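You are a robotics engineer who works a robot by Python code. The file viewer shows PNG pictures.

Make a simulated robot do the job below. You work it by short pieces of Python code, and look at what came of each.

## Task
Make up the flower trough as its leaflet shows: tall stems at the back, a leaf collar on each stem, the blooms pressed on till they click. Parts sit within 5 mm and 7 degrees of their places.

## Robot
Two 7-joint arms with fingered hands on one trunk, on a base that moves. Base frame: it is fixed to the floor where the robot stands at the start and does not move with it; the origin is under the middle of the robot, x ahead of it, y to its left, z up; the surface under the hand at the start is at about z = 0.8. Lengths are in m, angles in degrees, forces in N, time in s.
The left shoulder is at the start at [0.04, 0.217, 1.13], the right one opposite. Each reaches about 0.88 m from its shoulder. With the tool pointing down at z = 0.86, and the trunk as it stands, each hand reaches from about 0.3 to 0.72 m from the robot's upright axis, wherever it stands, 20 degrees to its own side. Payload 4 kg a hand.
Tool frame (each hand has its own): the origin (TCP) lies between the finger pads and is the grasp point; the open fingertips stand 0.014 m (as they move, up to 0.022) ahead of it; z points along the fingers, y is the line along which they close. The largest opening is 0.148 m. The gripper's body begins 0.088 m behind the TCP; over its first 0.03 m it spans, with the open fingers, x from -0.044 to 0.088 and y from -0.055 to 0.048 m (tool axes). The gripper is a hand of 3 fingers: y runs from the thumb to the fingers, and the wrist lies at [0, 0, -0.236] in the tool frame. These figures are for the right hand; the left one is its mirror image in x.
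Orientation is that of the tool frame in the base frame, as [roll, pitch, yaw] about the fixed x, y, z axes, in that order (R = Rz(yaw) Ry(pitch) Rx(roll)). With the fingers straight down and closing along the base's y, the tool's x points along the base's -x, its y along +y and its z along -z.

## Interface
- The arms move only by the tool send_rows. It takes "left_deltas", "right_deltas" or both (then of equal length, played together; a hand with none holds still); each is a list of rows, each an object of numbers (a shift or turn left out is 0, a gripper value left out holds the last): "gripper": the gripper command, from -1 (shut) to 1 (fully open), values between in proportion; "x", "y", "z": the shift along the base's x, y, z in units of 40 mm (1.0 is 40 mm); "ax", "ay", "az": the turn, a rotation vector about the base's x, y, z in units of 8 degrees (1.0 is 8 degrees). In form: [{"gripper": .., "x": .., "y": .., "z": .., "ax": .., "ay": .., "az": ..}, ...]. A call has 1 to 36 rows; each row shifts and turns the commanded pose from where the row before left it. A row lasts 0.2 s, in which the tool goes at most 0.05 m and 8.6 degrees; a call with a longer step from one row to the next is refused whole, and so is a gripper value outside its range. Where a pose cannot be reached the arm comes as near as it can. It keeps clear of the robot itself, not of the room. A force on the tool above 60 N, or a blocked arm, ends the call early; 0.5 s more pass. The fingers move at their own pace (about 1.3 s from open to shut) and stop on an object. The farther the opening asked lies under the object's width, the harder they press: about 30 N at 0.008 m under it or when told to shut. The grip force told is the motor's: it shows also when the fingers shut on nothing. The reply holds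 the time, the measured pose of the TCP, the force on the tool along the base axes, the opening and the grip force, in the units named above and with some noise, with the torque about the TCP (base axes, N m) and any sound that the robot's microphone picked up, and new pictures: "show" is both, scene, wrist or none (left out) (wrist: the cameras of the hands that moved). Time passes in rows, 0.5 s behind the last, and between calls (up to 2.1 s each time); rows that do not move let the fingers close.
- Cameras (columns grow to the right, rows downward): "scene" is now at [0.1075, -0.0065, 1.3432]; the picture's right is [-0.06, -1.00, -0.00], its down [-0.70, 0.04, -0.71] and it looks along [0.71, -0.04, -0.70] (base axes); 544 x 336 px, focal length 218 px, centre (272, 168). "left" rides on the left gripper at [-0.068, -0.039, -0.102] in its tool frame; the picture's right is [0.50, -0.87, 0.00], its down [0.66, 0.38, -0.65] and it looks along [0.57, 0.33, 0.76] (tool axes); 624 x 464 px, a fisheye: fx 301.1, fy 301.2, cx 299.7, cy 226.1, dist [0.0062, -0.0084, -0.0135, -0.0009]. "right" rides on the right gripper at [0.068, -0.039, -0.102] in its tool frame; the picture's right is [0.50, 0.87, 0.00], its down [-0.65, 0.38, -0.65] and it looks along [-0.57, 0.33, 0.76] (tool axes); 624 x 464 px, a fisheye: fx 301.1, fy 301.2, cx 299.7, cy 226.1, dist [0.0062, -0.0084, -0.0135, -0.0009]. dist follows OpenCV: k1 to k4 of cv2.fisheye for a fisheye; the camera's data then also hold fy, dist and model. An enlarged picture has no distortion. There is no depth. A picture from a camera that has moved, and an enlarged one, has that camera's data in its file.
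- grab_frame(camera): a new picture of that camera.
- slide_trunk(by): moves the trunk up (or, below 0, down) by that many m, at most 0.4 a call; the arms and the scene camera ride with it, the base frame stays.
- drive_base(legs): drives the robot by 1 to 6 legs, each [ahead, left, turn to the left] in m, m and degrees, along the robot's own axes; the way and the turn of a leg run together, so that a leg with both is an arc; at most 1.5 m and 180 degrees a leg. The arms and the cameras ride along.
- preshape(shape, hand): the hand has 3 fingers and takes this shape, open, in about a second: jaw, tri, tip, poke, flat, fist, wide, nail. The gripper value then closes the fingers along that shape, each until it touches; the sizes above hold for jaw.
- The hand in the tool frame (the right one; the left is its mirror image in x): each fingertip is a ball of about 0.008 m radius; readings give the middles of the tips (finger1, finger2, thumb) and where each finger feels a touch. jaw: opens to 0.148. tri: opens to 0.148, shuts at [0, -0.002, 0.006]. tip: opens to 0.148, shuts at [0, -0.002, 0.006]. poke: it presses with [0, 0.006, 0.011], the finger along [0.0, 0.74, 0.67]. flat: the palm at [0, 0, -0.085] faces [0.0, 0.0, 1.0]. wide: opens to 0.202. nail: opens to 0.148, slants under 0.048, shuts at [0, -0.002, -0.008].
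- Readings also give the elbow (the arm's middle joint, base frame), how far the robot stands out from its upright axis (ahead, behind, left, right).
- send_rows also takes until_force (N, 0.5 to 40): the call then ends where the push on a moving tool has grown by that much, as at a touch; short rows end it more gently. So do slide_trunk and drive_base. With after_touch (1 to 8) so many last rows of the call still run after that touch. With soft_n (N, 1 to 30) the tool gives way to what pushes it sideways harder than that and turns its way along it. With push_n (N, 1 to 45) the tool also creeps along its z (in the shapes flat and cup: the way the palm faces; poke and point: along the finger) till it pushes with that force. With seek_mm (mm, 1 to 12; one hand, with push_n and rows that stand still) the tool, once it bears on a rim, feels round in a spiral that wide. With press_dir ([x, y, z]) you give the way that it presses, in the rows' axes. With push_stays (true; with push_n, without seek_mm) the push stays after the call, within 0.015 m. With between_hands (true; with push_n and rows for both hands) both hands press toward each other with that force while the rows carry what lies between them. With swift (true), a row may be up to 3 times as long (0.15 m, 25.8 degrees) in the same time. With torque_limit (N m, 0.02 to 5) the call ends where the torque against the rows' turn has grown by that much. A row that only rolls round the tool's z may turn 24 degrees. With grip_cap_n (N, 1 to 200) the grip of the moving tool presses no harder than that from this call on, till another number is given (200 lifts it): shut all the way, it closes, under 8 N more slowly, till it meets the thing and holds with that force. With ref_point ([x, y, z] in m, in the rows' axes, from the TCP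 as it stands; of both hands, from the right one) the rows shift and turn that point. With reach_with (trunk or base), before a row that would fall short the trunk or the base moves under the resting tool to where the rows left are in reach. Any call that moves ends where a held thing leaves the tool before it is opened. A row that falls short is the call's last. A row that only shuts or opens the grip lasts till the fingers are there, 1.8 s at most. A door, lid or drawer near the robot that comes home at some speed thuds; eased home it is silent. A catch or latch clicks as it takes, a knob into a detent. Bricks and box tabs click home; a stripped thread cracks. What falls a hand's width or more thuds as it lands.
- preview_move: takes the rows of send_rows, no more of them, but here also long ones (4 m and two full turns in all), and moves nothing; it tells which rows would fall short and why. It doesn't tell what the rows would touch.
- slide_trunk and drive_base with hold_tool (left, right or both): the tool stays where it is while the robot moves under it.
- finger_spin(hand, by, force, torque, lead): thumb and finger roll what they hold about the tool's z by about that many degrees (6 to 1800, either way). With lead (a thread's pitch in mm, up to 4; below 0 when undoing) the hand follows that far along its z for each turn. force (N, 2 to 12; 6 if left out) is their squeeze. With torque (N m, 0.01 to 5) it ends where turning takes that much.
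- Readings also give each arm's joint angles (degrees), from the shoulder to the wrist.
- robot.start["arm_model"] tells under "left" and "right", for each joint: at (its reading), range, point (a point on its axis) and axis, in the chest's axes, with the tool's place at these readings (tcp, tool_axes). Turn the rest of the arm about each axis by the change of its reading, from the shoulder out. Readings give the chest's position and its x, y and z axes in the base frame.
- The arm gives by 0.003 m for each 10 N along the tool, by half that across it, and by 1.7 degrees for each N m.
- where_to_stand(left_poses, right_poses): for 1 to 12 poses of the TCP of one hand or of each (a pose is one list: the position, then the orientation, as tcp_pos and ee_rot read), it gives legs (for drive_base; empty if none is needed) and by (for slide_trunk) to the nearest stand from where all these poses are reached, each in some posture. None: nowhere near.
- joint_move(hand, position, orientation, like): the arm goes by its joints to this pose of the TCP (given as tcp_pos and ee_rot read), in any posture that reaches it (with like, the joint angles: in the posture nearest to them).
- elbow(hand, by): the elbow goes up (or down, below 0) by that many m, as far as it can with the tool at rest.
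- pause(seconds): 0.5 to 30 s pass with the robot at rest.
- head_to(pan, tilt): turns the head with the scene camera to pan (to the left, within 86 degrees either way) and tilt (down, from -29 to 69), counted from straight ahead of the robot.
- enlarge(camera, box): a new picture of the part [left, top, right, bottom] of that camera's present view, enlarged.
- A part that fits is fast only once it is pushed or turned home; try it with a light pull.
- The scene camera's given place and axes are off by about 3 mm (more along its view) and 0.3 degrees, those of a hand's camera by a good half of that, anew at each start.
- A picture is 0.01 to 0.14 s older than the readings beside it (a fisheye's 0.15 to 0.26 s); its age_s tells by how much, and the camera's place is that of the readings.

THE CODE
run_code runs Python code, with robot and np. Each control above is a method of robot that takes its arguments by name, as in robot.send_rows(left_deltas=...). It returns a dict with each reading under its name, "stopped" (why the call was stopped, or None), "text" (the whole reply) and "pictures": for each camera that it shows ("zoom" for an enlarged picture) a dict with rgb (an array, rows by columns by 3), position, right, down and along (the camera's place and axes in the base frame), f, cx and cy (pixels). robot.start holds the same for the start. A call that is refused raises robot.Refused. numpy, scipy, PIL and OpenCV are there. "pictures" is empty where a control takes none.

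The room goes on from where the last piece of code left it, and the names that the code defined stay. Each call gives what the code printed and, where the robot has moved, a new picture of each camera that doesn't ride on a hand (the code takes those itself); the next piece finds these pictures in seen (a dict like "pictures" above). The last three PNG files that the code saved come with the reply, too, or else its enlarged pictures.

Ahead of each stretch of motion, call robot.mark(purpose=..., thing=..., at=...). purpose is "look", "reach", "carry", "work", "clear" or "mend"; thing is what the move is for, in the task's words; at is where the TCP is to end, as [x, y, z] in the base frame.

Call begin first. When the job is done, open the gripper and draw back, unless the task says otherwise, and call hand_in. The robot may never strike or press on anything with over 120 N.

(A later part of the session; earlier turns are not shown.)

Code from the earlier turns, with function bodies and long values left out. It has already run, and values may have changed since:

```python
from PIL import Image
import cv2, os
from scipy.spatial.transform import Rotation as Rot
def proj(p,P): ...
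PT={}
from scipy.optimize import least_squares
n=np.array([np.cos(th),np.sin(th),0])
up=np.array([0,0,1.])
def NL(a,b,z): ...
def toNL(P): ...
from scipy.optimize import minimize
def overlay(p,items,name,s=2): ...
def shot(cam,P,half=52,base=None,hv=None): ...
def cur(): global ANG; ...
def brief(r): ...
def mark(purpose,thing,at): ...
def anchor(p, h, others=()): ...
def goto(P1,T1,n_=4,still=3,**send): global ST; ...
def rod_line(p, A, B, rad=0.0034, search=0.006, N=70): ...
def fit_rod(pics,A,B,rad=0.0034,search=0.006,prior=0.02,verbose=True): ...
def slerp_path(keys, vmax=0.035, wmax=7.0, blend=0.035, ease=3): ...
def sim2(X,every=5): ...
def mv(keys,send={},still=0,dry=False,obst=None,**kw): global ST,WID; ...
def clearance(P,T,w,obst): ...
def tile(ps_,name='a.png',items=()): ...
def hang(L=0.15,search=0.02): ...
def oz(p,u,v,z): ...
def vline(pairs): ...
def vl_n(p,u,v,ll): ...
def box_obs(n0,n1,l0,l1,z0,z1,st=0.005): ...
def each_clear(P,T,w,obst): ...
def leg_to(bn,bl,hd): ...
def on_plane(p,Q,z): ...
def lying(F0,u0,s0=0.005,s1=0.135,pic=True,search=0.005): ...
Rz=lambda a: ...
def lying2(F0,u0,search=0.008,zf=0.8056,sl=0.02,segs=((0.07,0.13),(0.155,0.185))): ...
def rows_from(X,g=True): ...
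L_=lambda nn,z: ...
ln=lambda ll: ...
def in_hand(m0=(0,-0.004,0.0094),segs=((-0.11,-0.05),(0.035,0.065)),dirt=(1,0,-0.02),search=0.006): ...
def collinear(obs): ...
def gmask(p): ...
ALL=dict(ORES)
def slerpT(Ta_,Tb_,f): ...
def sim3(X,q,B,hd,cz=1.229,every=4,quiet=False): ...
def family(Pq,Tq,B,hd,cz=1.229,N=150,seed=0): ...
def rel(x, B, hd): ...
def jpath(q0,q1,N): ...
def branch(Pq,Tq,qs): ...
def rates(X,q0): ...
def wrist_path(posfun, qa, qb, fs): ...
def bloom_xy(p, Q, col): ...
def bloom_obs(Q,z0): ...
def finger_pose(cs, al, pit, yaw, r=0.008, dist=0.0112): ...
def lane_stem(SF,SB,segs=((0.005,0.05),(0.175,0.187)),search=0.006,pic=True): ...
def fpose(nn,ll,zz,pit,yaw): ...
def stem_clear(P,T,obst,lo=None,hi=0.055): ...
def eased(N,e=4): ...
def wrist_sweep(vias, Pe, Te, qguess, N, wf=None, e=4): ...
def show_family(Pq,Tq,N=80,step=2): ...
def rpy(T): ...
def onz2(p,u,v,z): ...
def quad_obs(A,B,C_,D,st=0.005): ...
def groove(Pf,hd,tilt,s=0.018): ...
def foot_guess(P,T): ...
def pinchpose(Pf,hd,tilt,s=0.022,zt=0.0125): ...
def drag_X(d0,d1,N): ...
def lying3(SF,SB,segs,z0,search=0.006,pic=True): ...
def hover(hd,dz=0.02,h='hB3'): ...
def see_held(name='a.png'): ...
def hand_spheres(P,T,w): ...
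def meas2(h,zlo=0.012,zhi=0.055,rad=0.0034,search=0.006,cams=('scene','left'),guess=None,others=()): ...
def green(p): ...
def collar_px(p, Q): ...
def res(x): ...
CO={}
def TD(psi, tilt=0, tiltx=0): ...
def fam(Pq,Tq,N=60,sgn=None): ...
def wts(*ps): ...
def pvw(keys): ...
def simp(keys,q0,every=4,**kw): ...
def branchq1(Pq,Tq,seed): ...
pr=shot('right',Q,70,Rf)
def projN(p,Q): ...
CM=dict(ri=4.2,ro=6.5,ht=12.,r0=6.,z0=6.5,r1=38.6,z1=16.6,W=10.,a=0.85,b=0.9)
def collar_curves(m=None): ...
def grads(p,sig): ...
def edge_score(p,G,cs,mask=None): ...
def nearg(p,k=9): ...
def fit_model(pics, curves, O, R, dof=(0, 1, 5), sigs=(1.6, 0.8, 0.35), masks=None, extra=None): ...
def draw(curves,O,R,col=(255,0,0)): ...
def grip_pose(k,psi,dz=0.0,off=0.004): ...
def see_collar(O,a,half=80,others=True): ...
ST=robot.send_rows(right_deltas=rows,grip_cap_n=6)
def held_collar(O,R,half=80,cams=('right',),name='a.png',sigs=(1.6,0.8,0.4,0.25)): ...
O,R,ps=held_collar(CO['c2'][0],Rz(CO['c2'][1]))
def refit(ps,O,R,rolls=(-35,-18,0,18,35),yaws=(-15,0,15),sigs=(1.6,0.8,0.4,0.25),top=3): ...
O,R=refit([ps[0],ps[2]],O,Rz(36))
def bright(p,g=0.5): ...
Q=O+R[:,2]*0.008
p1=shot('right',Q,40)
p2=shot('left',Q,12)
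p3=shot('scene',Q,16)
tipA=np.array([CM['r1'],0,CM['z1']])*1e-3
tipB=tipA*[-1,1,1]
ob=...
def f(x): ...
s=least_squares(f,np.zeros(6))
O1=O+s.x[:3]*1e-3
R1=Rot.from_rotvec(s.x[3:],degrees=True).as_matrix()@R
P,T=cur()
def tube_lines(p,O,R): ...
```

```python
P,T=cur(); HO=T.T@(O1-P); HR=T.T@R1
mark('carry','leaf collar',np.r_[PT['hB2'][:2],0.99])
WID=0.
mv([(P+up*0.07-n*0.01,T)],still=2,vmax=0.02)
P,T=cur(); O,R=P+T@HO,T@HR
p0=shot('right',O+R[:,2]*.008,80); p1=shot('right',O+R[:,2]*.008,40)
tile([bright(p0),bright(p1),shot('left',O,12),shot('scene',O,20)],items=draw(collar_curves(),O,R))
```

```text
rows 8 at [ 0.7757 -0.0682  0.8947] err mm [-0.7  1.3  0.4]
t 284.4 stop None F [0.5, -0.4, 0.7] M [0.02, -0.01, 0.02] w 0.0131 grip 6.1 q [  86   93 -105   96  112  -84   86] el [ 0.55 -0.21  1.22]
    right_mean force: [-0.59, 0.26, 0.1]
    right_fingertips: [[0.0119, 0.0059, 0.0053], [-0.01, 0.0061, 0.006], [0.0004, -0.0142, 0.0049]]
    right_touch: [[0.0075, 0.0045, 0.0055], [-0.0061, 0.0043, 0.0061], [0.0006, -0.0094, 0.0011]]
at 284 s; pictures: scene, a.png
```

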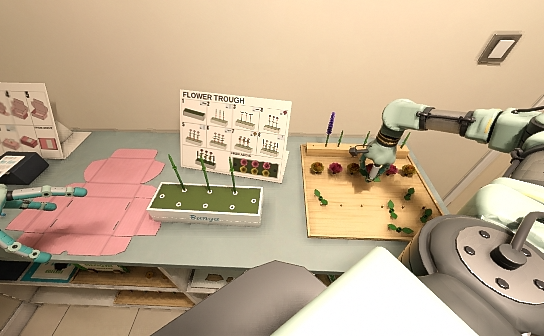

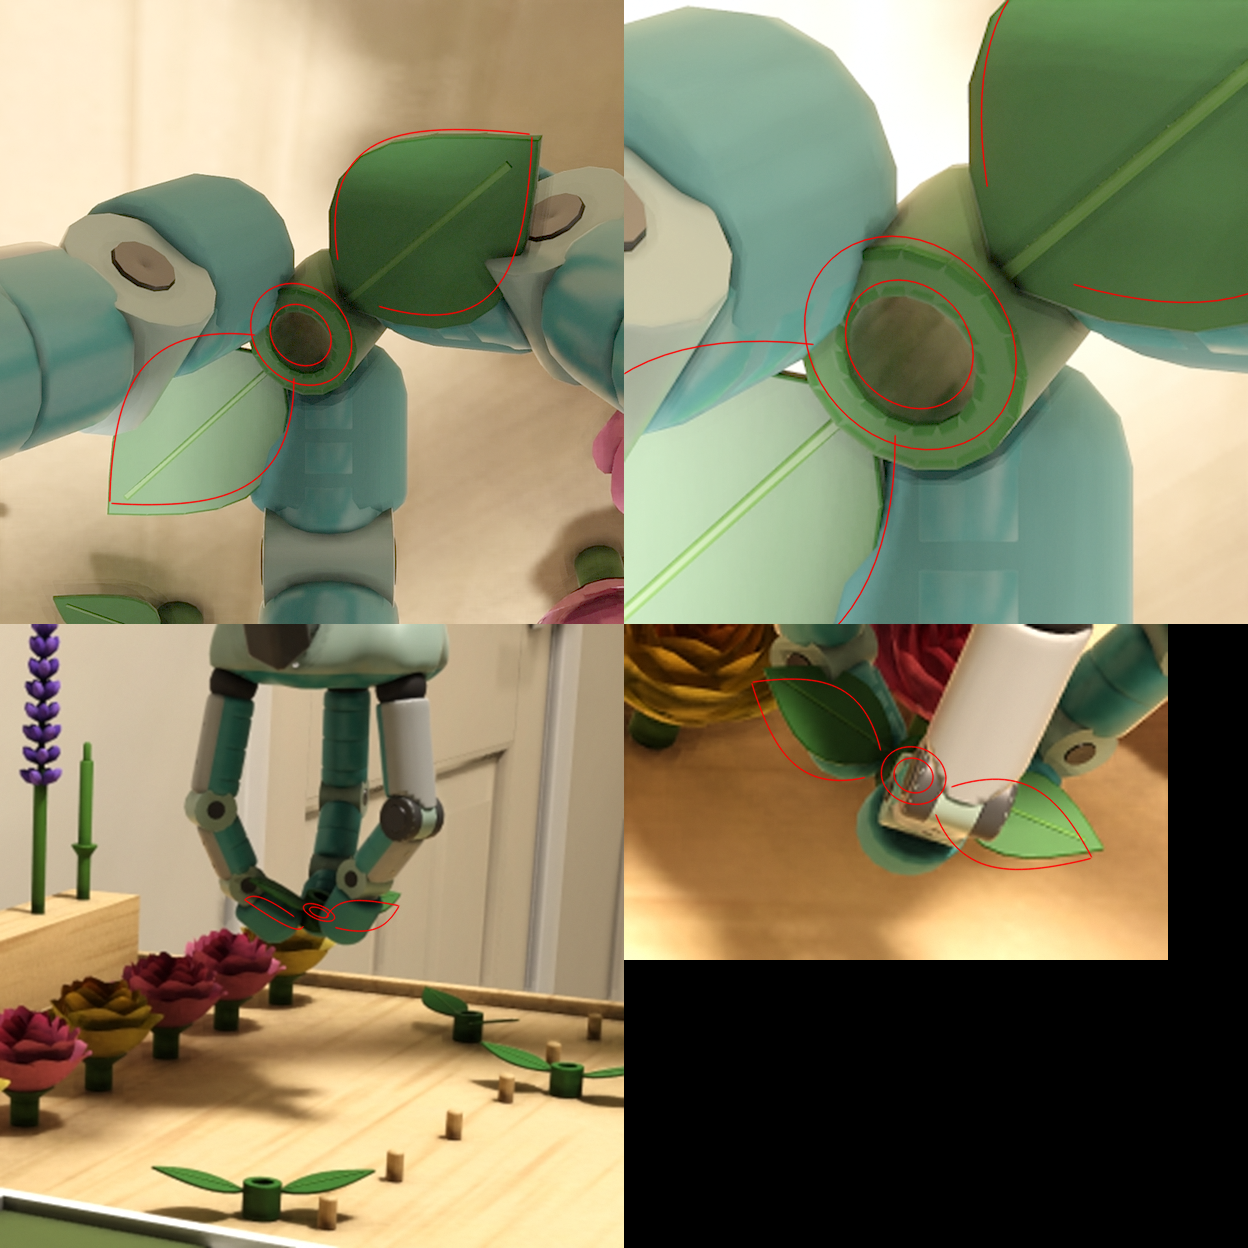

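```python
Q=CO['c1'][0]+up*.01; pa=shot('left',Q,12); pb=shot('scene',Q,20); pc=shot('right',CO['c3'][0]+up*.01,60)
# side view: heights; each camera gets its own small shift
def full_curves(m,p=None,O=None,R=None):
    cs=collar_curves(m)
    if p is not None:
        v=R.T@(p['position']-O); a=np.arctan2(v[1],v[0]); th=a+np.linspace(-1.4,1.4,25); ro=m['ro']*1e-3
        cs.append(np.c_[ro*np.cos(th),ro*np.sin(th),0*th])
        for s in (1,-1):
            z=np.linspace(0.0005,m['ht']*1e-3-0.0005,15); cs.append(np.c_[0*z+ro*np.cos(a+s*1.53),0*z+ro*np.sin(a+s*1.53),z])
    return cs
items=[(pa,CO['c1']),(pb,CO['c1']),(pr,CO['c2']),(pc,CO['c3'])]
pr_=pr; st=[]
for p,(O_,a_) in items:
    O2,R2,sc=fit_model([p],collar_curves(),O_,Rz(a_),dof=(0,2) if p is pa else (0,1,5),masks=[nearg(p)],sigs=(2.5,1.2,.6,.3)); st.append([O2,R2]); print(p['cam'],toNL(O2),sc)
keys_=['ri','ro','ht','r0','z0','r1','z1','W','a','b']
for sg in (2.0,1.2):
    Gs=[grads(p,sg) for p,_ in items]
    for it in range(3):
        def f(x):
            m=dict(CM); m.update(zip(keys_,x)); return -sum(edge_score(p,G,[o+c@r.T for c in full_curves(m,p,o,r)]) for (p,_),G,(o,r) in zip(items,Gs,st))
        x=np.array([CM[k] for k in keys_]); s=minimize(f,x,method='Nelder-Mead',options=dict(initial_simplex=np.vstack([x,x+np.diag([.15,.15,.4,.4,.8,.3,.5,.3,.03,.05])]),maxfev=500)); CM.update(zip(keys_,s.x))
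        for i,(p,_) in enumerate(items):
            o,r,sc=fit_model([p],full_curves(CM,p,*st[i]),*st[i],dof=(0,2) if p is pa else (0,1,5),sigs=(.3,)); st[i]=[o,r]
    print({k:round(float(v),2) for k,v in CM.items()},s.fun)
ims=[overlay(p,draw(full_curves(CM,p,o,r),o,r),None,1) for (p,_),(o,r) in zip(items,st)]
cr=lambda im:cv2.resize(im[im.shape[0]//2-140:im.shape[0]//2+140,im.shape[1]//2-140:im.shape[1]//2+140],(624,624),interpolation=cv2.INTER_CUBIC)
Image.fromarray(np.vstack([np.hstack([cr(ims[0])[::-1,::-1],cr(ims[1])]),np.hstack([ims[2],ims[3]])])).save('a.png')
```

```text
left [0.7312 0.0881 0.8111] 1.1583021158473328
scene [0.731  0.0871 0.81  ] 1.2926959865297198
right [ 0.7814 -0.0683  0.81  ] 1.2289769912707291
right [ 0.6886 -0.1457  0.81  ] 0.0810897658952108
{'ri': 3.91, 'ro': 6.79, 'ht': 11.7, 'r0': 6.86, 'z0': 8.4, 'r1': 38.82, 'z1': 16.29, 'W': 10.55, 'a': 0.81, 'b': 0.91} -5.029160625894703
{'ri': 3.93, 'ro': 6.8, 'ht': 11.85, 'r0': 6.74, 'z0': 8.56, 'r1': 38.8, 'z1': 16.45, 'W': 10.57, 'a': 0.82, 'b': 0.92} -4.591640224386636
at 284 s; pictures: a.png
```

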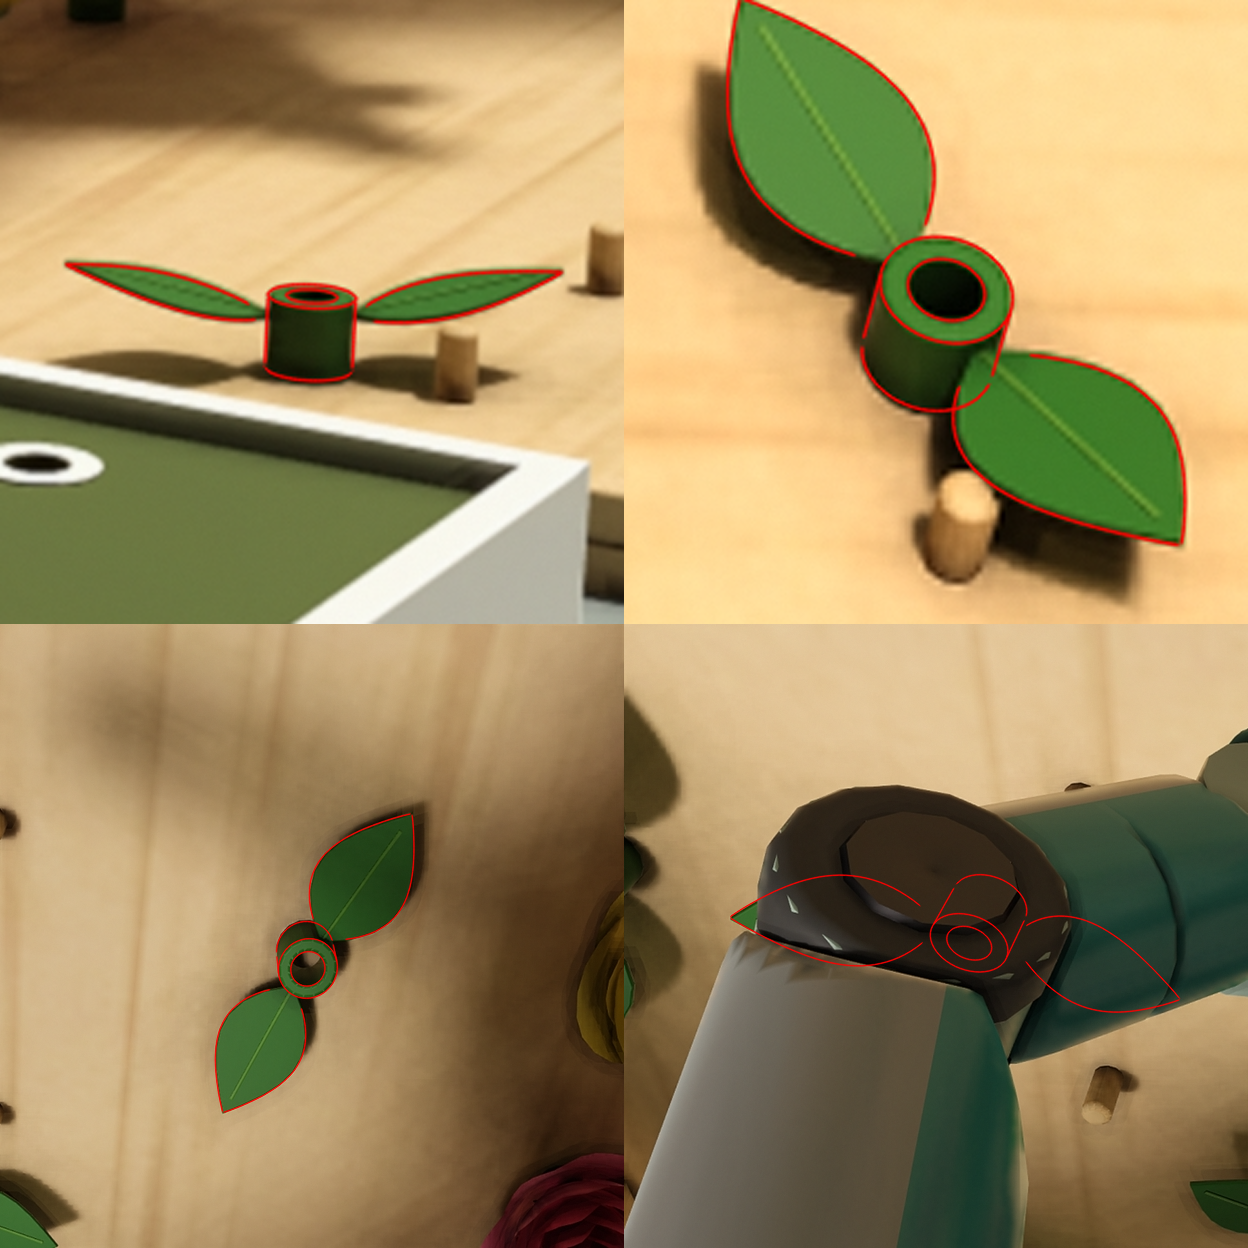

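```python
def fit_held(ps,O,R,sigs=(1.0,0.5,0.25,0.15),starts=(0,)):
    best=None; piv=np.array([0,0,.009])
    for d in starts:
        v=O-ps[0]['position']; v/=np.linalg.norm(v); O_=O+v*d
        cs=[c-piv for c in full_curves(CM,ps[0],O_,R)]
        c2,R2,sc=fit_model(ps,cs,O_+R@piv,R,dof=(0,1,2,3,4,5),masks=[nearg(p,7) for p in ps],sigs=sigs)
        c2,R2,sc=fit_model(ps,cs,c2,R2,dof=(0,1,2,3,4,5),masks=[nearg(p,7) for p in ps],sigs=sigs[-2:])
        if best is None or sc>best[0]: best=(sc,c2-R2@piv,R2)
    sc,O2,R2=best; P,T=cur()
    print('sc %.3f'%sc,toNL(O2),'heading',round(np.degrees(np.arctan2(R2[1,0],R2[0,0])),1),'in tool mm',(T.T@(O2-P)*1e3).round(1),'axis in tool',(T.T@R2[:,2]).round(3),'leaf axis',(T.T@R2[:,0]).round(3))
    return O2,R2
O2,R2=fit_held([p0],O,R,starts=(0,-0.003,-0.005))
pl=shot('left',O,12); psn=shot('scene',O,20)
tile([bright(p0),bright(p1),pl,psn],items=draw(full_curves(CM,p0,O2,R2),O2,R2))
```

```text
sc 0.709 [ 0.7777 -0.0674  0.8865] heading 37.3 in tool mm [1.4 1.6 8.2] axis in tool [-0.051 -0.411 -0.91 ] leaf axis [ 0.978  0.162 -0.128]
at 284 s; pictures: a.png
```

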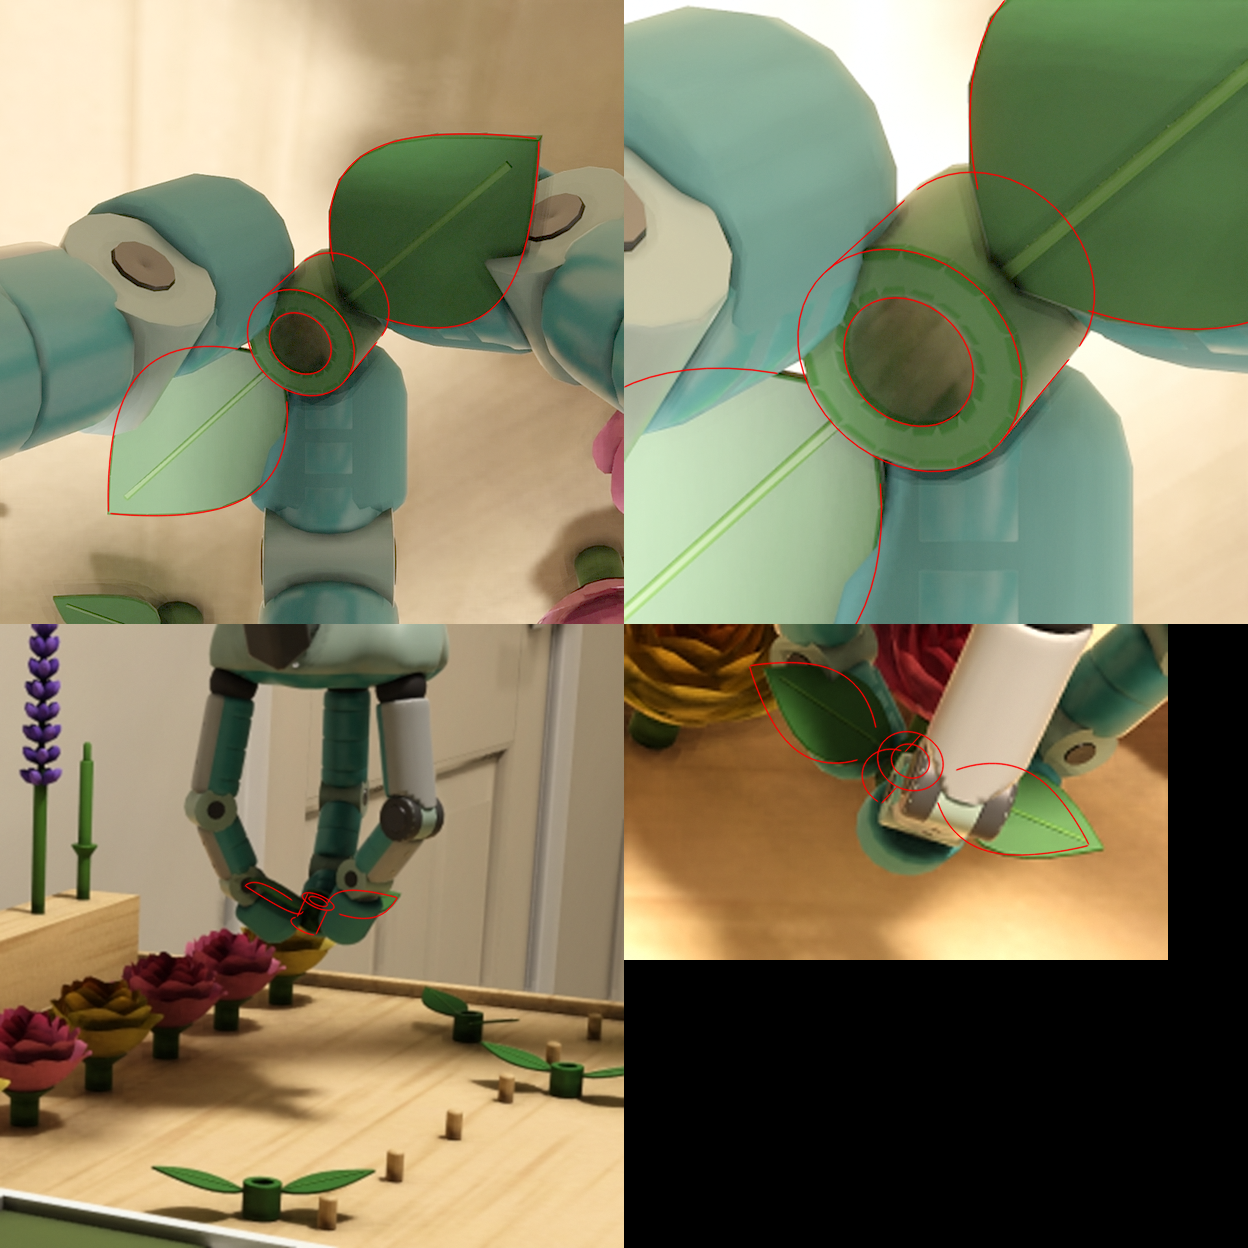

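```python
P,T=cur(); HO=T.T@(O2-P); HR=T.T@R2; HO0,HR0=HO.copy(),HR.copy()
def tool_for(O,R): T=R@HR.T; return O-T@HO,T
def tip_of(h,guess=None,z=1.033,cams=('scene','left'),pic=False):
    H=PT[h]; ps=[]
    for cam in cams:
        p=shot(cam,np.r_[H[:2],(z+H[2])/2],60 if cam=='scene' else 70); a_=anchor(p,h,[k for k in PT if k[0]=='h' and k!=h]); ps.append(a_ or p)
    A,B=fit_rod(ps,H+up*0.01,np.r_[H[:2],z-0.012],search=0.005); u=(B-A)/np.linalg.norm(B-A); Tp=A+u*(z-A[2])/u[2]
    print(h,'tip',toNL(Tp),'lean',np.degrees(u[:2]).round(2),'shifts',[(p.get('shift',np.zeros(3))*1e3).round(1) for p in ps])
    if pic: tile(ps,items=[([A,Tp],(255,0,0)),([Tp],(0,0,255))])
    return Tp,u
TIP={}
for h in ('hB2','hB3','hB1'): TIP[h]=tip_of(h,pic=(h=='hB1'),z=PT[h][2]+0.1645)
for h,hd in (('hB1',88),('hB2',48)):
    Pt,Tt=tool_for(TIP[h][0]+up*0.014,Rz(hd+180)); print(h,toNL(Pt),Tt[:,2].round(2),Tt[:,1].round(2))
    a0=np.degrees(np.arctan2(R2[1,0],R2[0,0])); a1=hd+180; dT=Rz(-(a1-a0))@Tt
    def mid(f): return Rz((a1-a0)*f)@slerpT(T,dT,f)
    keys=[(P,T,0.),(NL(.75,.02,1.0),mid(.25),0.),(NL(.70,.17,1.08),mid(.5),0.),(NL(.68,.38,1.09),mid(.78),0.),(Pt+up*0.025,Tt,0.),(Pt,Tt,0.)]
    simp(keys,ST['right_joint angles'],vmax=0.04,wmax=8.3)
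```

```text
[('scene', 'r3.40', 'sc2.34', 'w1.00', [-0.0, -0.0]), ('left', 'r3.25', 'sc1.82', 'w1.00', [-0.0, -0.0])]
hB2 tip [0.7064 0.4599 1.0328] lean [-0.15 -2.12] shifts [array([0.1, 0. , 0.1]), array([-0.3,  0.1, -0.5])]
    [('scene', 'r3.35', 'sc2.51', 'w1.00', [-0.0, -0.0]), ('left', 'r3.25', 'sc1.47', 'w1.00', [-0.0, -0.0])]
hB3 tip [0.7037 0.3773 1.0323] lean [-0.23 -1.15] shifts [array([0.1, 0. , 0.1]), array([-0.4,  0.1, -0.5])]
    [('scene', 'r3.40', 'sc2.63', 'w1.00', [-0.0, -0.0]), ('left', 'r3.25', 'sc1.68', 'w1.00', [-0.0, -0.0])]
hB1 tip [0.7058 0.5496 1.0334] lean [-0.22 -0.38] shifts [array([0.1, 0. , 0.1]), array([-0.5,  0. , -0.4])]
hB1 [0.7036 0.5495 1.0556] [ 0.4   0.11 -0.91] [-0.9  -0.13 -0.41]
   0 [ 0.78 -0.07  0.89] [  86   92 -105   95  113  -84   86] el [ 0.56 -0.21  1.22]
   4 [ 0.76 -0.03  0.94] [  90   90 -101  100  120  -99   74] el [ 0.57 -0.2   1.23]
   8 [0.75 0.02 1.  ] [  95   85  -96  105  131 -117   62] el [ 0.59 -0.18  1.23]
   12 [0.72 0.1  1.04] [ 101   73  -95  113  142 -130   56] el [ 0.64 -0.12  1.25]
   16 [0.7  0.19 1.08] [ 104   58  -93  116  149 -137   46] el [ 0.67 -0.04  1.28]
   20 [0.69 0.29 1.09] [  98   43  -86  113  145 -142   29] el [0.69 0.06 1.28]
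   24 [0.68 0.4  1.09] [  90   29  -75  106  139 -151    7] el [0.69 0.15 1.24]
   28 [0.7  0.5  1.08] [  75   14  -52   93  120 -161  -32] el [0.65 0.23 1.15]
   31 [0.7  0.55 1.06] [  63    1  -34   86   95 -160  -65] el [0.59 0.28 1.09]
   rates [ 5.  6.  8.  4. 10.  5. 15.] err 0.0001
hB2 [0.7047 0.4612 1.055 ] [ 0.38 -0.17 -0.91] [-0.78  0.48 -0.41]
   0 [ 0.78 -0.07  0.89] [  86   92 -105   95  113  -84   86] el [ 0.56 -0.21  1.22]
   4 [ 0.76 -0.02  0.95] [  91   90 -100  101  122 -101   77] el [ 0.57 -0.2   1.23]
   8 [0.74 0.05 1.01] [  97   81  -95  107  136 -122   70] el [ 0.61 -0.16  1.24]
   12 [0.71 0.15 1.07] [ 104   65  -95  112  150 -135   67] el [ 0.66 -0.08  1.27]
   16 [0.69 0.27 1.08] [ 102   44  -92  107  152 -140   54] el [0.69 0.05 1.29]
   20 [0.68 0.39 1.09] [  97   26  -85   97  148 -150   35] el [0.68 0.17 1.27]
   24 [0.7  0.45 1.08] [  86   20  -71   95  135 -161    8] el [0.67 0.2  1.21]
   26 [0.7  0.46 1.05] [  79   19  -67   95  127 -161    0] el [0.66 0.21 1.18]
   rates [ 4.  5.  4.  3.  5.  6. 10.] err 0.0002
at 284 s; pictures: a.png
```

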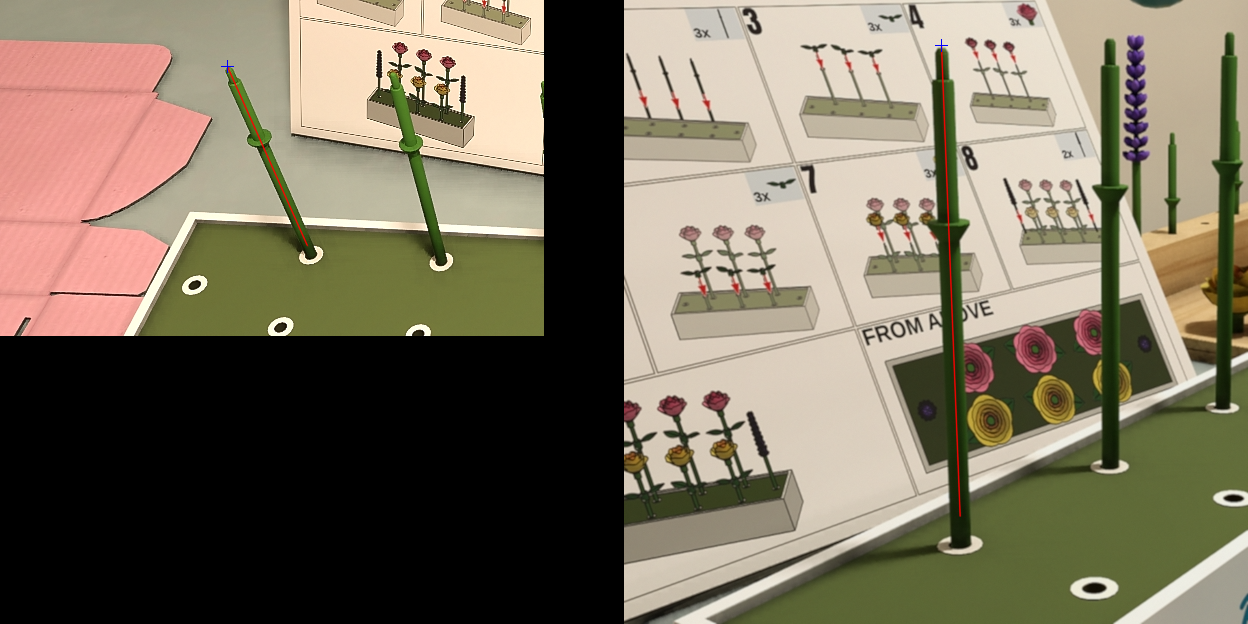

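```python
for h in ('hB1','hB2','hB3'): ALL[h[1:]]=(np.array([PT[h]+(TIP[h][0]-PT[h])*s for s in np.linspace(0,1,50)]),0.0045)
Pt,Tt=tool_for(TIP['hB1'][0]+up*0.03,Rz(268)); fam(Pt,Tt,N=80,sgn=-1)
def jcheck(q0,q1,w,obst,N=24,show=True):
    J=jpath(np.array(q0,float),q1,N); cl=[clearance(a,b,w,obst) for a,b in J]; i=int(np.argmin([c[0] for c in cl]))
    if show: print(np.round(q1),'least %.0f mm'%(cl[i][0]*1e3),cl[i][1],'at',i,[toNL(a).round(2).tolist() for a,b in J[4:-1:4]],'max tilt',round(max(np.degrees(np.arccos(-b[2,2])) for a,b in J)))
    return J
for seed in ([105,25,-115,86,140,-90,-60],[115,20,-130,86,150,-80,-60],[95,25,-95,86,140,-110,-60]):
    qt,e=branch(Pt,Tt,seed); J=jcheck(ST['right_joint angles'],qt,0.013,ALL)
```

```text
[ 124    6 -138   86  122  -52  -92] el [0.59 0.25 1.42]
    [ 103   18 -100   86  106  -89  -77] el [0.66 0.21 1.3 ]
    [  66    3  -36   86  100 -161  -61] el [0.6  0.28 1.1 ]
code203:5: RuntimeWarning: invalid value encountered in arccos
  if show: print(np.round(q1),'least %.0f mm'%(cl[i][0]*1e3),cl[i][1],'at',i,[toNL(a).round(2).tolist() for a,b in J[4:-1:4]],'max tilt',round(max(np.degrees(np.arccos(-b[2,2])) for a,b in J)))
Traceback (most recent call last):
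  File "code203", line 8, in <module>
    qt,e=branch(Pt,Tt,seed); J=jcheck(ST['right_joint angles'],qt,0.013,ALL)
                               ~~~~~~^^^^^^^^^^^^^^^^^^^^^^^^^^^^^^^^^^^^^^^
  File "code203", line 5, in jcheck
    if show: print(np.round(q1),'least %.0f mm'%(cl[i][0]*1e3),cl[i][1],'at',i,[toNL(a).round(2).tolist() for a,b in J[4:-1:4]],'max tilt',round(max(np.degrees(np.arccos(-b[2,2])) for a,b in J)))
                                                                                                                                           ~~~~~^^^^^^^^^^^^^^^^^^^^^^^^^^^^^^^^^^^^^^^^^^^^^^^^^^
ValueError: cannot convert float NaN to integer
at 284 s; pictures: none, as the robot has not moved
```

```python
def jcheck(q0,q1,w,obst,N=24,show=True):
    J=jpath(np.array(q0,float),q1,N); cl=[clearance(a,b,w,obst) for a,b in J]; i=int(np.argmin([c[0] for c in cl]))
    if show: print(np.round(q1),'least %.0f mm'%(cl[i][0]*1e3),cl[i][1],'at',i,[toNL(a).round(2).tolist() for a,b in J[4:-1:4]],'max tilt',round(max(np.degrees(np.arccos(np.clip(-b[2,2],-1,1))) for a,b in J)))
    return J
for seed in ([103,18,-100,86,106,-89,-77],[112,14,-116,86,110,-72,-82]):
    qt,e=branch(Pt,Tt,seed); J=jcheck(ST['right_joint angles'],qt,0.013,ALL)
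    print([round(float(np.linalg.norm(np.cross(a-J[0][0],(J[-1][0]-J[0][0])/np.linalg.norm(J[-1][0]-J[0][0])))),2) for a,b in J[::3]])
```

```text
[ 103.   18. -100.   86.  106.  -90.  -77.] least 13 mm B1 at 23 [[0.82, 0.03, 0.91], [0.84, 0.14, 0.94], [0.84, 0.25, 0.97], [0.82, 0.36, 1.0], [0.77, 0.46, 1.04]] max tilt 24
[0.0, 0.04, 0.08, 0.1, 0.1, 0.1, 0.08, 0.04, 0.0]
[ 113.   14. -117.   86.  111.  -73.  -82.] least 13 mm B1 at 23 [[0.81, 0.04, 0.91], [0.83, 0.16, 0.93], [0.83, 0.27, 0.97], [0.81, 0.37, 1.0], [0.76, 0.47, 1.04]] max tilt 24
[0.0, 0.04, 0.07, 0.09, 0.1, 0.09, 0.07, 0.04, 0.0]
at 284 s; pictures: none, as the robot has not moved
```

```python
P,T=cur(); P1=NL(.73,0.0,1.05); T1=Rz(25)@T
X=slerp_path([(P,T,0.),(P1,T1,0.)]); Q,rt,e=rates(X,ST['right_joint angles']); print(Q[-1].round(),e)
Pt,Tt=tool_for(TIP['hB1'][0]+up*0.025,Rz(268)); qt,e=branch(Pt,Tt,[108,16,-108,86,108,-80,-80])
J=jcheck(Q[-1],qt,0.013,ALL); print([each_clear(a,b,0.013,{k:ALL[k] for k in ('leaflet','B1','B2','B3')}) for a,b in J[8::2]])
def collar_pts(O,R): return np.vstack([O+c@R.T for c in collar_curves()[2:]]+[O[None]])
def part_clear(Q,obst): return min((round(float(np.linalg.norm(Q[:,None]-v[0][None],axis=2).min()-v[1])*1e3),k) for k,v in obst.items())
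print([part_clear(collar_pts(a+b@HO,b@HR),ALL) for a,b in J[8::2]])
```

```text
[  98.   92.  -87.  112.  138. -124.   97.] 0.00012122362406832477
[ 108.   16. -109.   86.  108.  -81.  -79.] least 14 mm B1 at 24 [[0.76, 0.09, 1.05], [0.78, 0.18, 1.05], [0.79, 0.28, 1.06], [0.77, 0.37, 1.06], [0.75, 0.46, 1.06]] max tilt 24
[{'leaflet': 113.2, 'B1': 327.9, 'B2': 241.0, 'B3': 164.3}, {'leaflet': 112.6, 'B1': 291.2, 'B2': 204.8, 'B3': 129.8}, {'leaflet': 125.6, 'B1': 256.6, 'B2': 170.8, 'B3': 97.2}, {'leaflet': 133.8, 'B1': 207.7, 'B2': 132.2, 'B3': 63.7}, {'leaflet': 145.3, 'B1': 156.3, 'B2': 87.3, 'B3': 38.9}, {'leaflet': 162.5, 'B1': 109.9, 'B2': 50.9, 'B3': 37.5}, {'leaflet': 184.0, 'B1': 65.6, 'B2': 26.9, 'B3': 54.0}, {'leaflet': 210.2, 'B1': 28.9, 'B2': 24.4, 'B3': 80.7}, {'leaflet': 239.6, 'B1': 13.7, 'B2': 54.2, 'B3': 115.9}]
[(125, 'leaflet'), (107, 'leaflet'), (114, 'B3'), (81, 'B3'), (55, 'B3'), (47, 'B3'), (41, 'B2'), (39, 'B2'), (20, 'B1')]
at 284 s; pictures: none, as the robot has not moved
```

```python
mark('carry','leaf collar',Pt-up*0.075)
mv([(P1,T1)])
def jm(Pq,Tq,q):
    global ST
    ST=robot.joint_move(hand='right',position=[float(v) for v in Pq],orientation=[float(v) for v in rpy(Tq)],like=[float(v) for v in q]); P,T=cur()
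    print('at',toNL(P),'err mm',(toNL(P-Pq)*1e3).round(1),'deg',np.degrees(Rot.from_matrix(T@Tq.T).as_rotvec()).round(1)); brief(ST)
J=jcheck(ST['right_joint angles'],qt,0.013,ALL)
assert min(clearance(a,b,0.013,ALL)[0] for a,b in J)>0.01
jm(Pt,Tt,qt)
P,T=cur(); O,R=P+T@HO,T@HR
p0=shot('right',O+R[:,2]*.004,80); O2,R2=fit_held([p0],O,R)
pl=shot('left',O-up*.01,30); psn=shot('scene',O-up*.01,26)
tile([bright(p0),pl,psn],items=draw(collar_curves(),O2,R2)+[([TIP['hB1'][0]],(0,0,255))])
```

```text
rows 8 at [ 0.7315 -0.0018  1.0508] err mm [ 1.5 -1.8  0.8]
t 286.5 stop None F [-0.7, -0.4, 0.3] M [0.02, -0.03, 0.02] w 0.0132 grip 5.8 q [  93   93  -82  113  138 -125   98] el [ 0.55 -0.22  1.24]
    right_fingertips: [[0.0112, 0.0067, 0.0053], [-0.01, 0.0061, 0.006], [0.0004, -0.0142, 0.0049]]
    right_touch: [[0.0083, 0.0033, 0.0051], [-0.0064, 0.0041, 0.0043], [0.001, -0.0096, 0.0023]]
[ 108.   16. -109.   86.  108.  -81.  -79.] least 13 mm B1 at 23 [[0.76, 0.09, 1.05], [0.78, 0.18, 1.05], [0.78, 0.28, 1.05], [0.77, 0.37, 1.05], [0.74, 0.46, 1.06]] max tilt 24
at [0.704  0.5485 1.0675] err mm [ 0.3 -1.   0.9] deg [0.  0.  0.1]
t 291.6 stop None F [0.0, 0.4, 0.0] M [-0.02, -0.01, 0.02] w 0.0132 grip 5.9 q [ 107   17 -108   88  107  -83  -77] el [0.65 0.21 1.33]
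    right_fingertips: [[0.0117, 0.0061, 0.005], [-0.0088, 0.0059, 0.0051], [0.0004, -0.0142, 0.0049]]
    right_touch: [[0.0074, 0.0038, 0.0048], [-0.0055, 0.0026, 0.0045], [0.0011, -0.0091, 0.0038]]
sc 0.815 [0.7071 0.5488 1.06  ] heading -91.6 in tool mm [1.7 0.5 8. ] axis in tool [-0.082 -0.326 -0.942] leaf axis [ 0.978  0.153 -0.139]
at 292 s; pictures: scene, a.png
```

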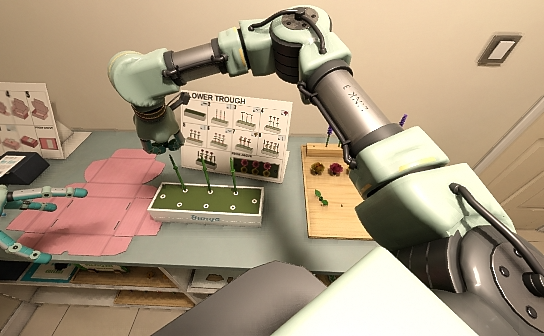

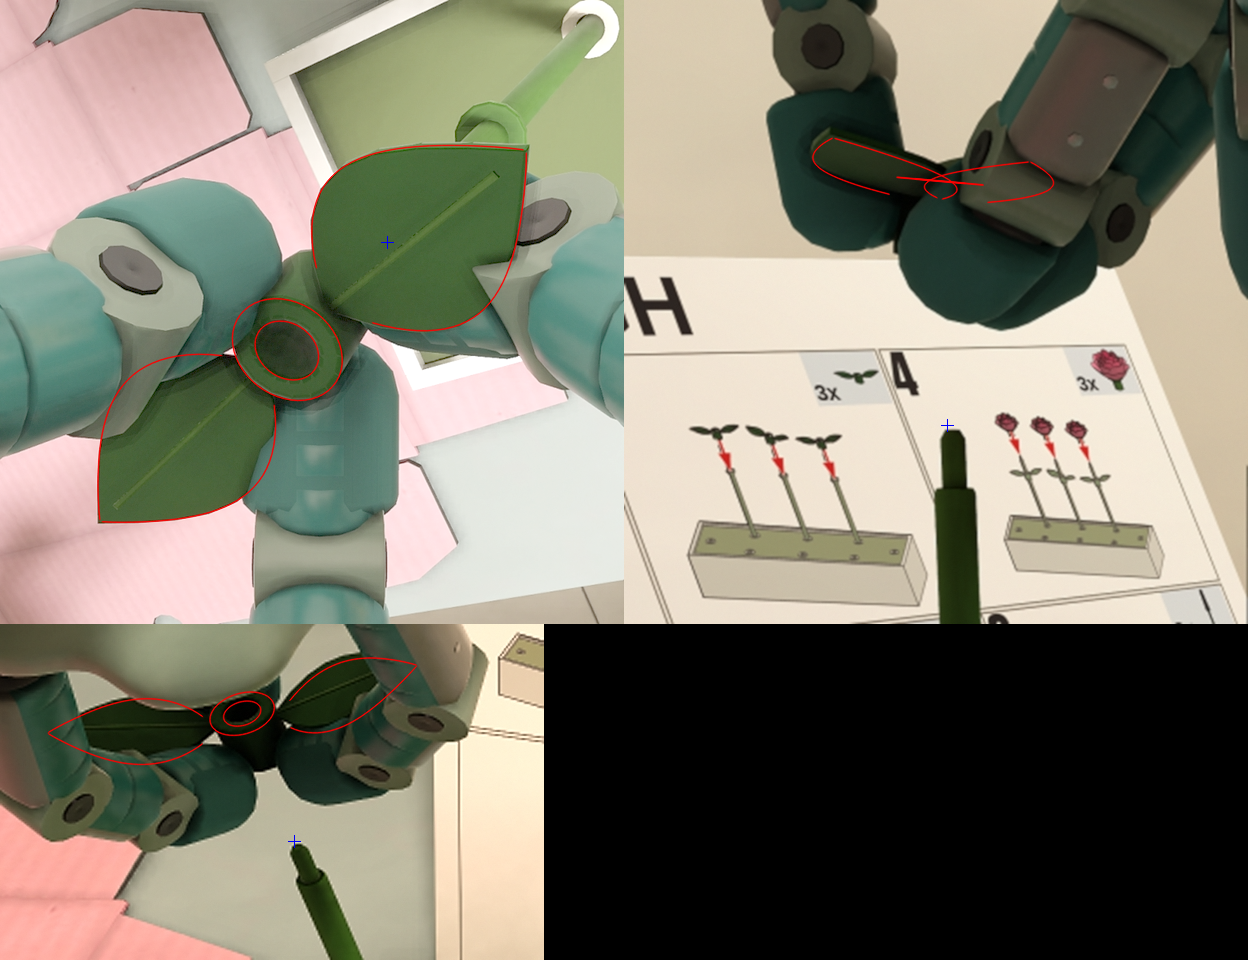

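```python
def anchor_part(p,curves,O,R,sigs=(1.0,0.5,0.25),mask=None):
    v=O-p['position']; v/=np.linalg.norm(v); e1=np.cross(v,up); e1/=np.linalg.norm(e1); F=np.c_[e1,np.cross(v,e1),v]
    cs=[c@R.T@F for c in curves]; o,_,sc=fit_model([p],cs,O,F,dof=(0,1),sigs=sigs,masks=[mask])
    q=dict(p); q['shift']=O-o; q['position']=p['position']+q['shift']; q['sc']=sc; return q
def greenD(p,k=7):
    im=cv2.GaussianBlur(np.asarray(p['rgb']).astype(np.float32),(0,0),1)+1.5; g=(im[...,1]>1.15*im[...,0])&(im[...,1]>1.5*im[...,2])
    return cv2.GaussianBlur(cv2.dilate(g.astype(np.uint8),np.ones((k,k),np.uint8)).astype(np.float32),(0,0),2)
def collar_vs_stem(h,O,R,p0=None,cams=('scene','left'),seg=(0.012,0.05),use_right=True):
    Tp,u=TIP[h]; ps=[]
    for cam in cams:
        p=shot(cam,(O+Tp)/2-up*0.012,34 if cam=='scene' else 44); q=anchor_part(p,full_curves(CM,p,O,R),O,R,mask=greenD(p)); ps.append(q); print('  ',cam,'shift',(q['shift']*1e3).round(1),round(q['sc'],2))
    # keep the stem's known lean, fit only its place
    L=[]
    for p in ps:
        a,b,r_,sc,w=rod_line(p,Tp-u*seg[1],Tp-u*seg[0],0.0034,0.005); L.append((p,(a+b)/2)); print('  ',p['cam'],'r %.2f sc %.2f'%(r_*1e3,sc),'off',((a-Tp+u*seg[1])*1e3).round(1),((b-Tp+u*seg[0])*1e3).round(1))
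    A=[];B=[]
    for p,m in L:
        c=np.cross(m-p['position'],u); c/=np.linalg.norm(c); A.append(c[:2]); B.append(c@(m-Tp))
    d=np.r_[np.linalg.lstsq(np.array(A),np.array(B),rcond=None)[0],0]; Tn=Tp+d
    off=Tn+u*(O[2]-Tn[2])/u[2]-O; print('   stem moved by',(d*1e3).round(2),'stem axis minus collar bottom (n,l) mm',(toNL(off)*1e3).round(2),'gap',round((O[2]-Tn[2])*1e3,1),'collar tilt vs stem',np.degrees((R[:,2]-u)[:2]).round(1))
    tile(([bright(p0)] if p0 else [])+[bright(p,0.7) for p in ps[::-1]],items=draw(collar_curves(),O,R)+[([Tn-u*0.16,Tn],(0,0,255))]); return Tn
Tn=collar_vs_stem('hB1',O2,R2,p0)
```

```text
scene shift [-0.6  0.  -0.8] 0.77
   left shift [-4.2 -1.8 -3.4] 0.46
   scene r 3.35 sc 2.64 off [-0.  0.  0.] [-0. -0.  0.]
   left r 3.40 sc 0.10 off [-2.7 -1.1 -0. ] [-2.2 -0.9 -0. ]
   stem moved by [-2.6  -0.58  0.  ] stem axis minus collar bottom (n,l) mm [-3.53 -0.86  0.  ] gap 26.6 collar tilt vs stem [-5.2  1.3]
at 292 s; pictures: a.png
```

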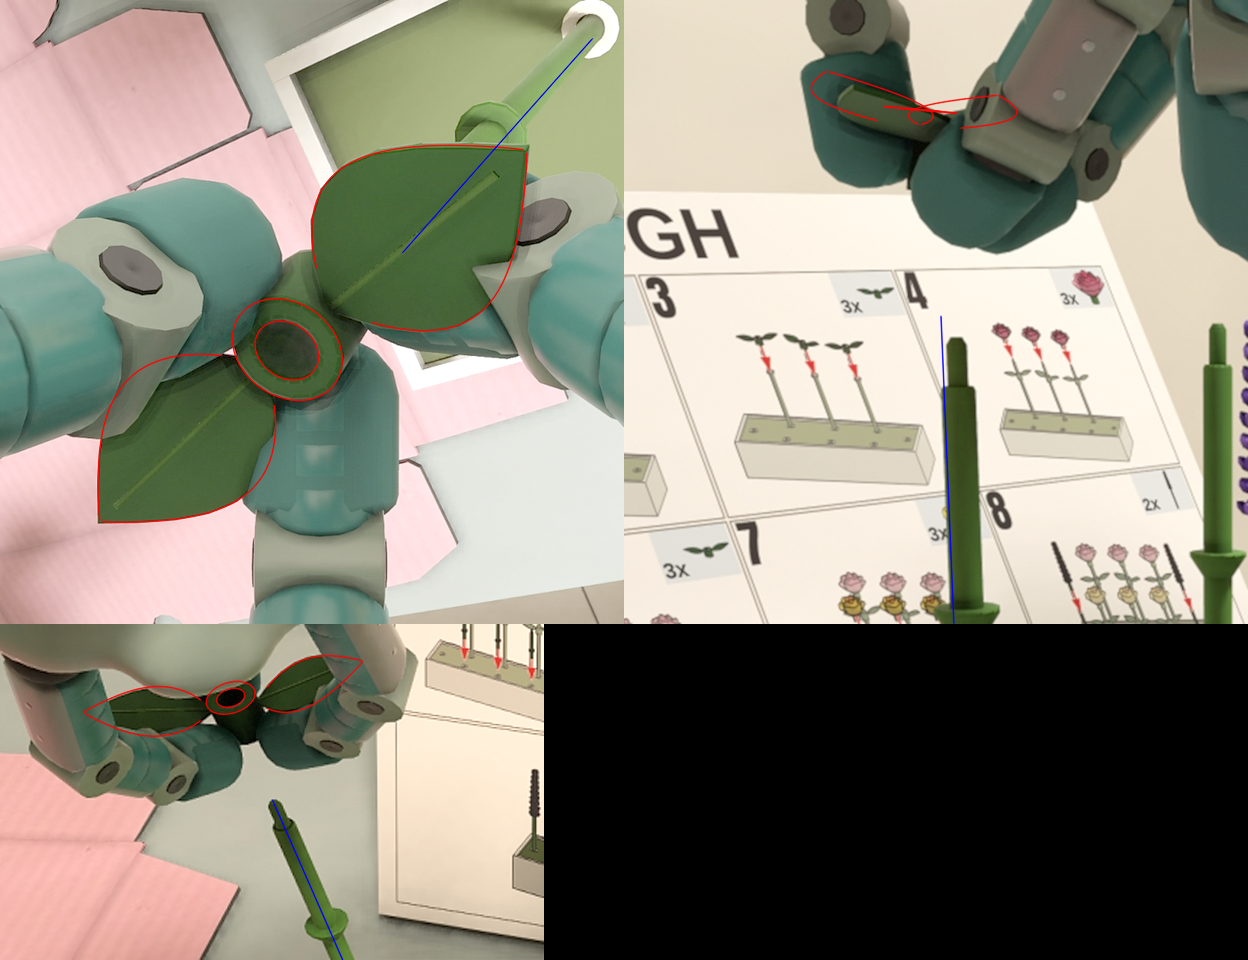

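```python
def collar_vs_stem(h,O,R,zb=None,pic=True):
    Tp,u=TIP[h]; H=PT[h]; Lg=Tp[2]-H[2]; pt=lambda s:Tp-u*s
    p=shot('scene',(O+Tp)/2-up*0.02,40); q=anchor_part(p,full_curves(CM,p,O,R),O,R,mask=greenD(p)); print('   scene shift',(q['shift']*1e3).round(1),round(q['sc'],2))
    pr=shot('right',pt(0.06),95); pl=shot('left',(O+Tp)/2-up*0.012,40); A=[];B=[]; its=[]
    for p,s0,s1 in ((q,0.012,0.05),(pr,zb or 0.062,Lg-0.004)):
        a,b,r_,sc,w=rod_line(p,pt(s1),pt(s0),0.0034,0.005); c=np.cross(a-p['position'],b-p['position']); c/=np.linalg.norm(c)
        if p is q: c=np.cross((a+b)/2-p['position'],u); c/=np.linalg.norm(c)
        A.append(c[:2]); B.append(c@(p['position']-O)); print('  ',p['cam'],'r %.2f sc %.2f'%(r_*1e3,sc),'normal',toNL(c).round(2),'miss mm %.2f'%(B[-1]*1e3))
    off=np.r_[np.linalg.solve(A,B),0]; print('   stem axis minus collar bottom (n,l) mm',(toNL(off)*1e3).round(2),'gap',round((O[2]-Tp[2])*1e3,1),'collar tilt vs stem',np.degrees((R[:,2]-u)[:2]).round(1))
    if pic: tile([bright(pr,0.6),bright(pl,0.7),bright(q,0.7)],items=draw(collar_curves(),O,R)+[([H,O+off],(0,0,255))])
    return off
off=collar_vs_stem('hB1',O2,R2)
```

```text
scene shift [-0.6 -0.1 -0.8] 0.79
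   scene r 3.35 sc 2.86 normal [ 0.56 -0.83 -0.01] miss mm -1.35
   right r 3.40 sc 0.70 normal [0.91 0.41 0.  ] miss mm -1.79
   stem axis minus collar bottom (n,l) mm [-2.07  0.22  0.  ] gap 26.6 collar tilt vs stem [-5.2  1.3]
at 292 s; pictures: a.png
```

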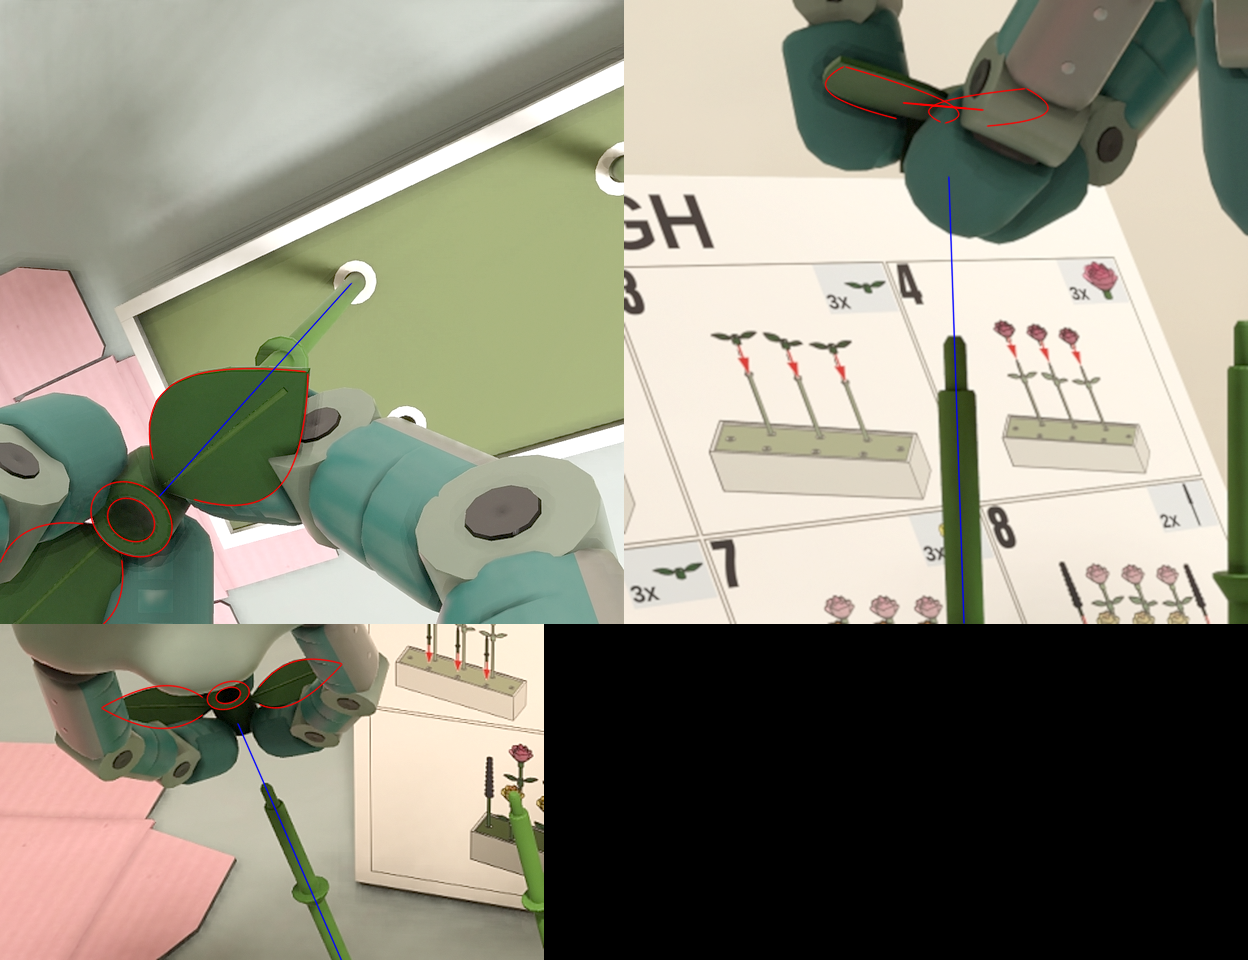

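```python
def move_part(O,R,O1,R1,n_=4,still=3,**send):
    P,T=cur(); D=R1@R.T; goto(O1+D@(P-O),D@T,n_=n_,still=still,**send)
def upright(hd,u):
    x=np.array([np.cos(np.radians(hd)),np.sin(np.radians(hd)),0]); x-=u*(x@u); x/=np.linalg.norm(x); return np.c_[x,np.cross(u,x),u]
def look_held():
    global HO,HR
    P,T=cur(); O,R=P+T@HO,T@HR; p0=shot('right',O+R[:,2]*.004,80); O2,R2=fit_held([p0],O,R); HO=T.T@(O2-P); HR=T.T@R2; return O2,R2
P,T=cur(); HO=T.T@(O2-P); HR=T.T@R2
u=TIP['hB1'][1]
move_part(O2,R2,O2+off-u*0.0235,upright(268,u))
O2,R2=look_held(); off=collar_vs_stem('hB1',O2,R2)
```

```text
at [0.7009 0.5499 1.0429] err mm [-1.3  1.4 -1.4] deg [ 0.11 -0.06 -0.16]
t 293.1 stop None F [0.1, -0.1, -0.9] M [-0.02, 0.01, -0.02] w 0.0134 grip 5.9 q [ 104   18 -106   84  110  -82  -81] el [0.66 0.21 1.31]
    right_mean force: [0.29, -0.03, -0.54]
    right_fingertips: [[0.0111, 0.0072, 0.0057], [-0.01, 0.0056, 0.0051], [0.0004, -0.0142, 0.0049]]
    right_touch: [[0.0076, 0.004, 0.005], [-0.0052, 0.0046, 0.0052], [0.0008, -0.0093, 0.0029]]
sc 0.836 [0.7034 0.5499 1.0354] heading -92.3 in tool mm [1.9 0.4 7.6] axis in tool [-0.081 -0.331 -0.94 ] leaf axis [ 0.978  0.155 -0.139]
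   scene shift [-1.2  1.2 -1.1] 0.83
   scene r 3.35 sc 2.70 normal [ 0.56 -0.83 -0.01] miss mm 0.05
   right r 3.30 sc 0.70 normal [0.87 0.5  0.  ] miss mm 0.33
   stem axis minus collar bottom (n,l) mm [0.3  0.14 0.  ] gap 2.1 collar tilt vs stem [ 0.2 -0.1]
at 293 s; pictures: scene, a.png
```

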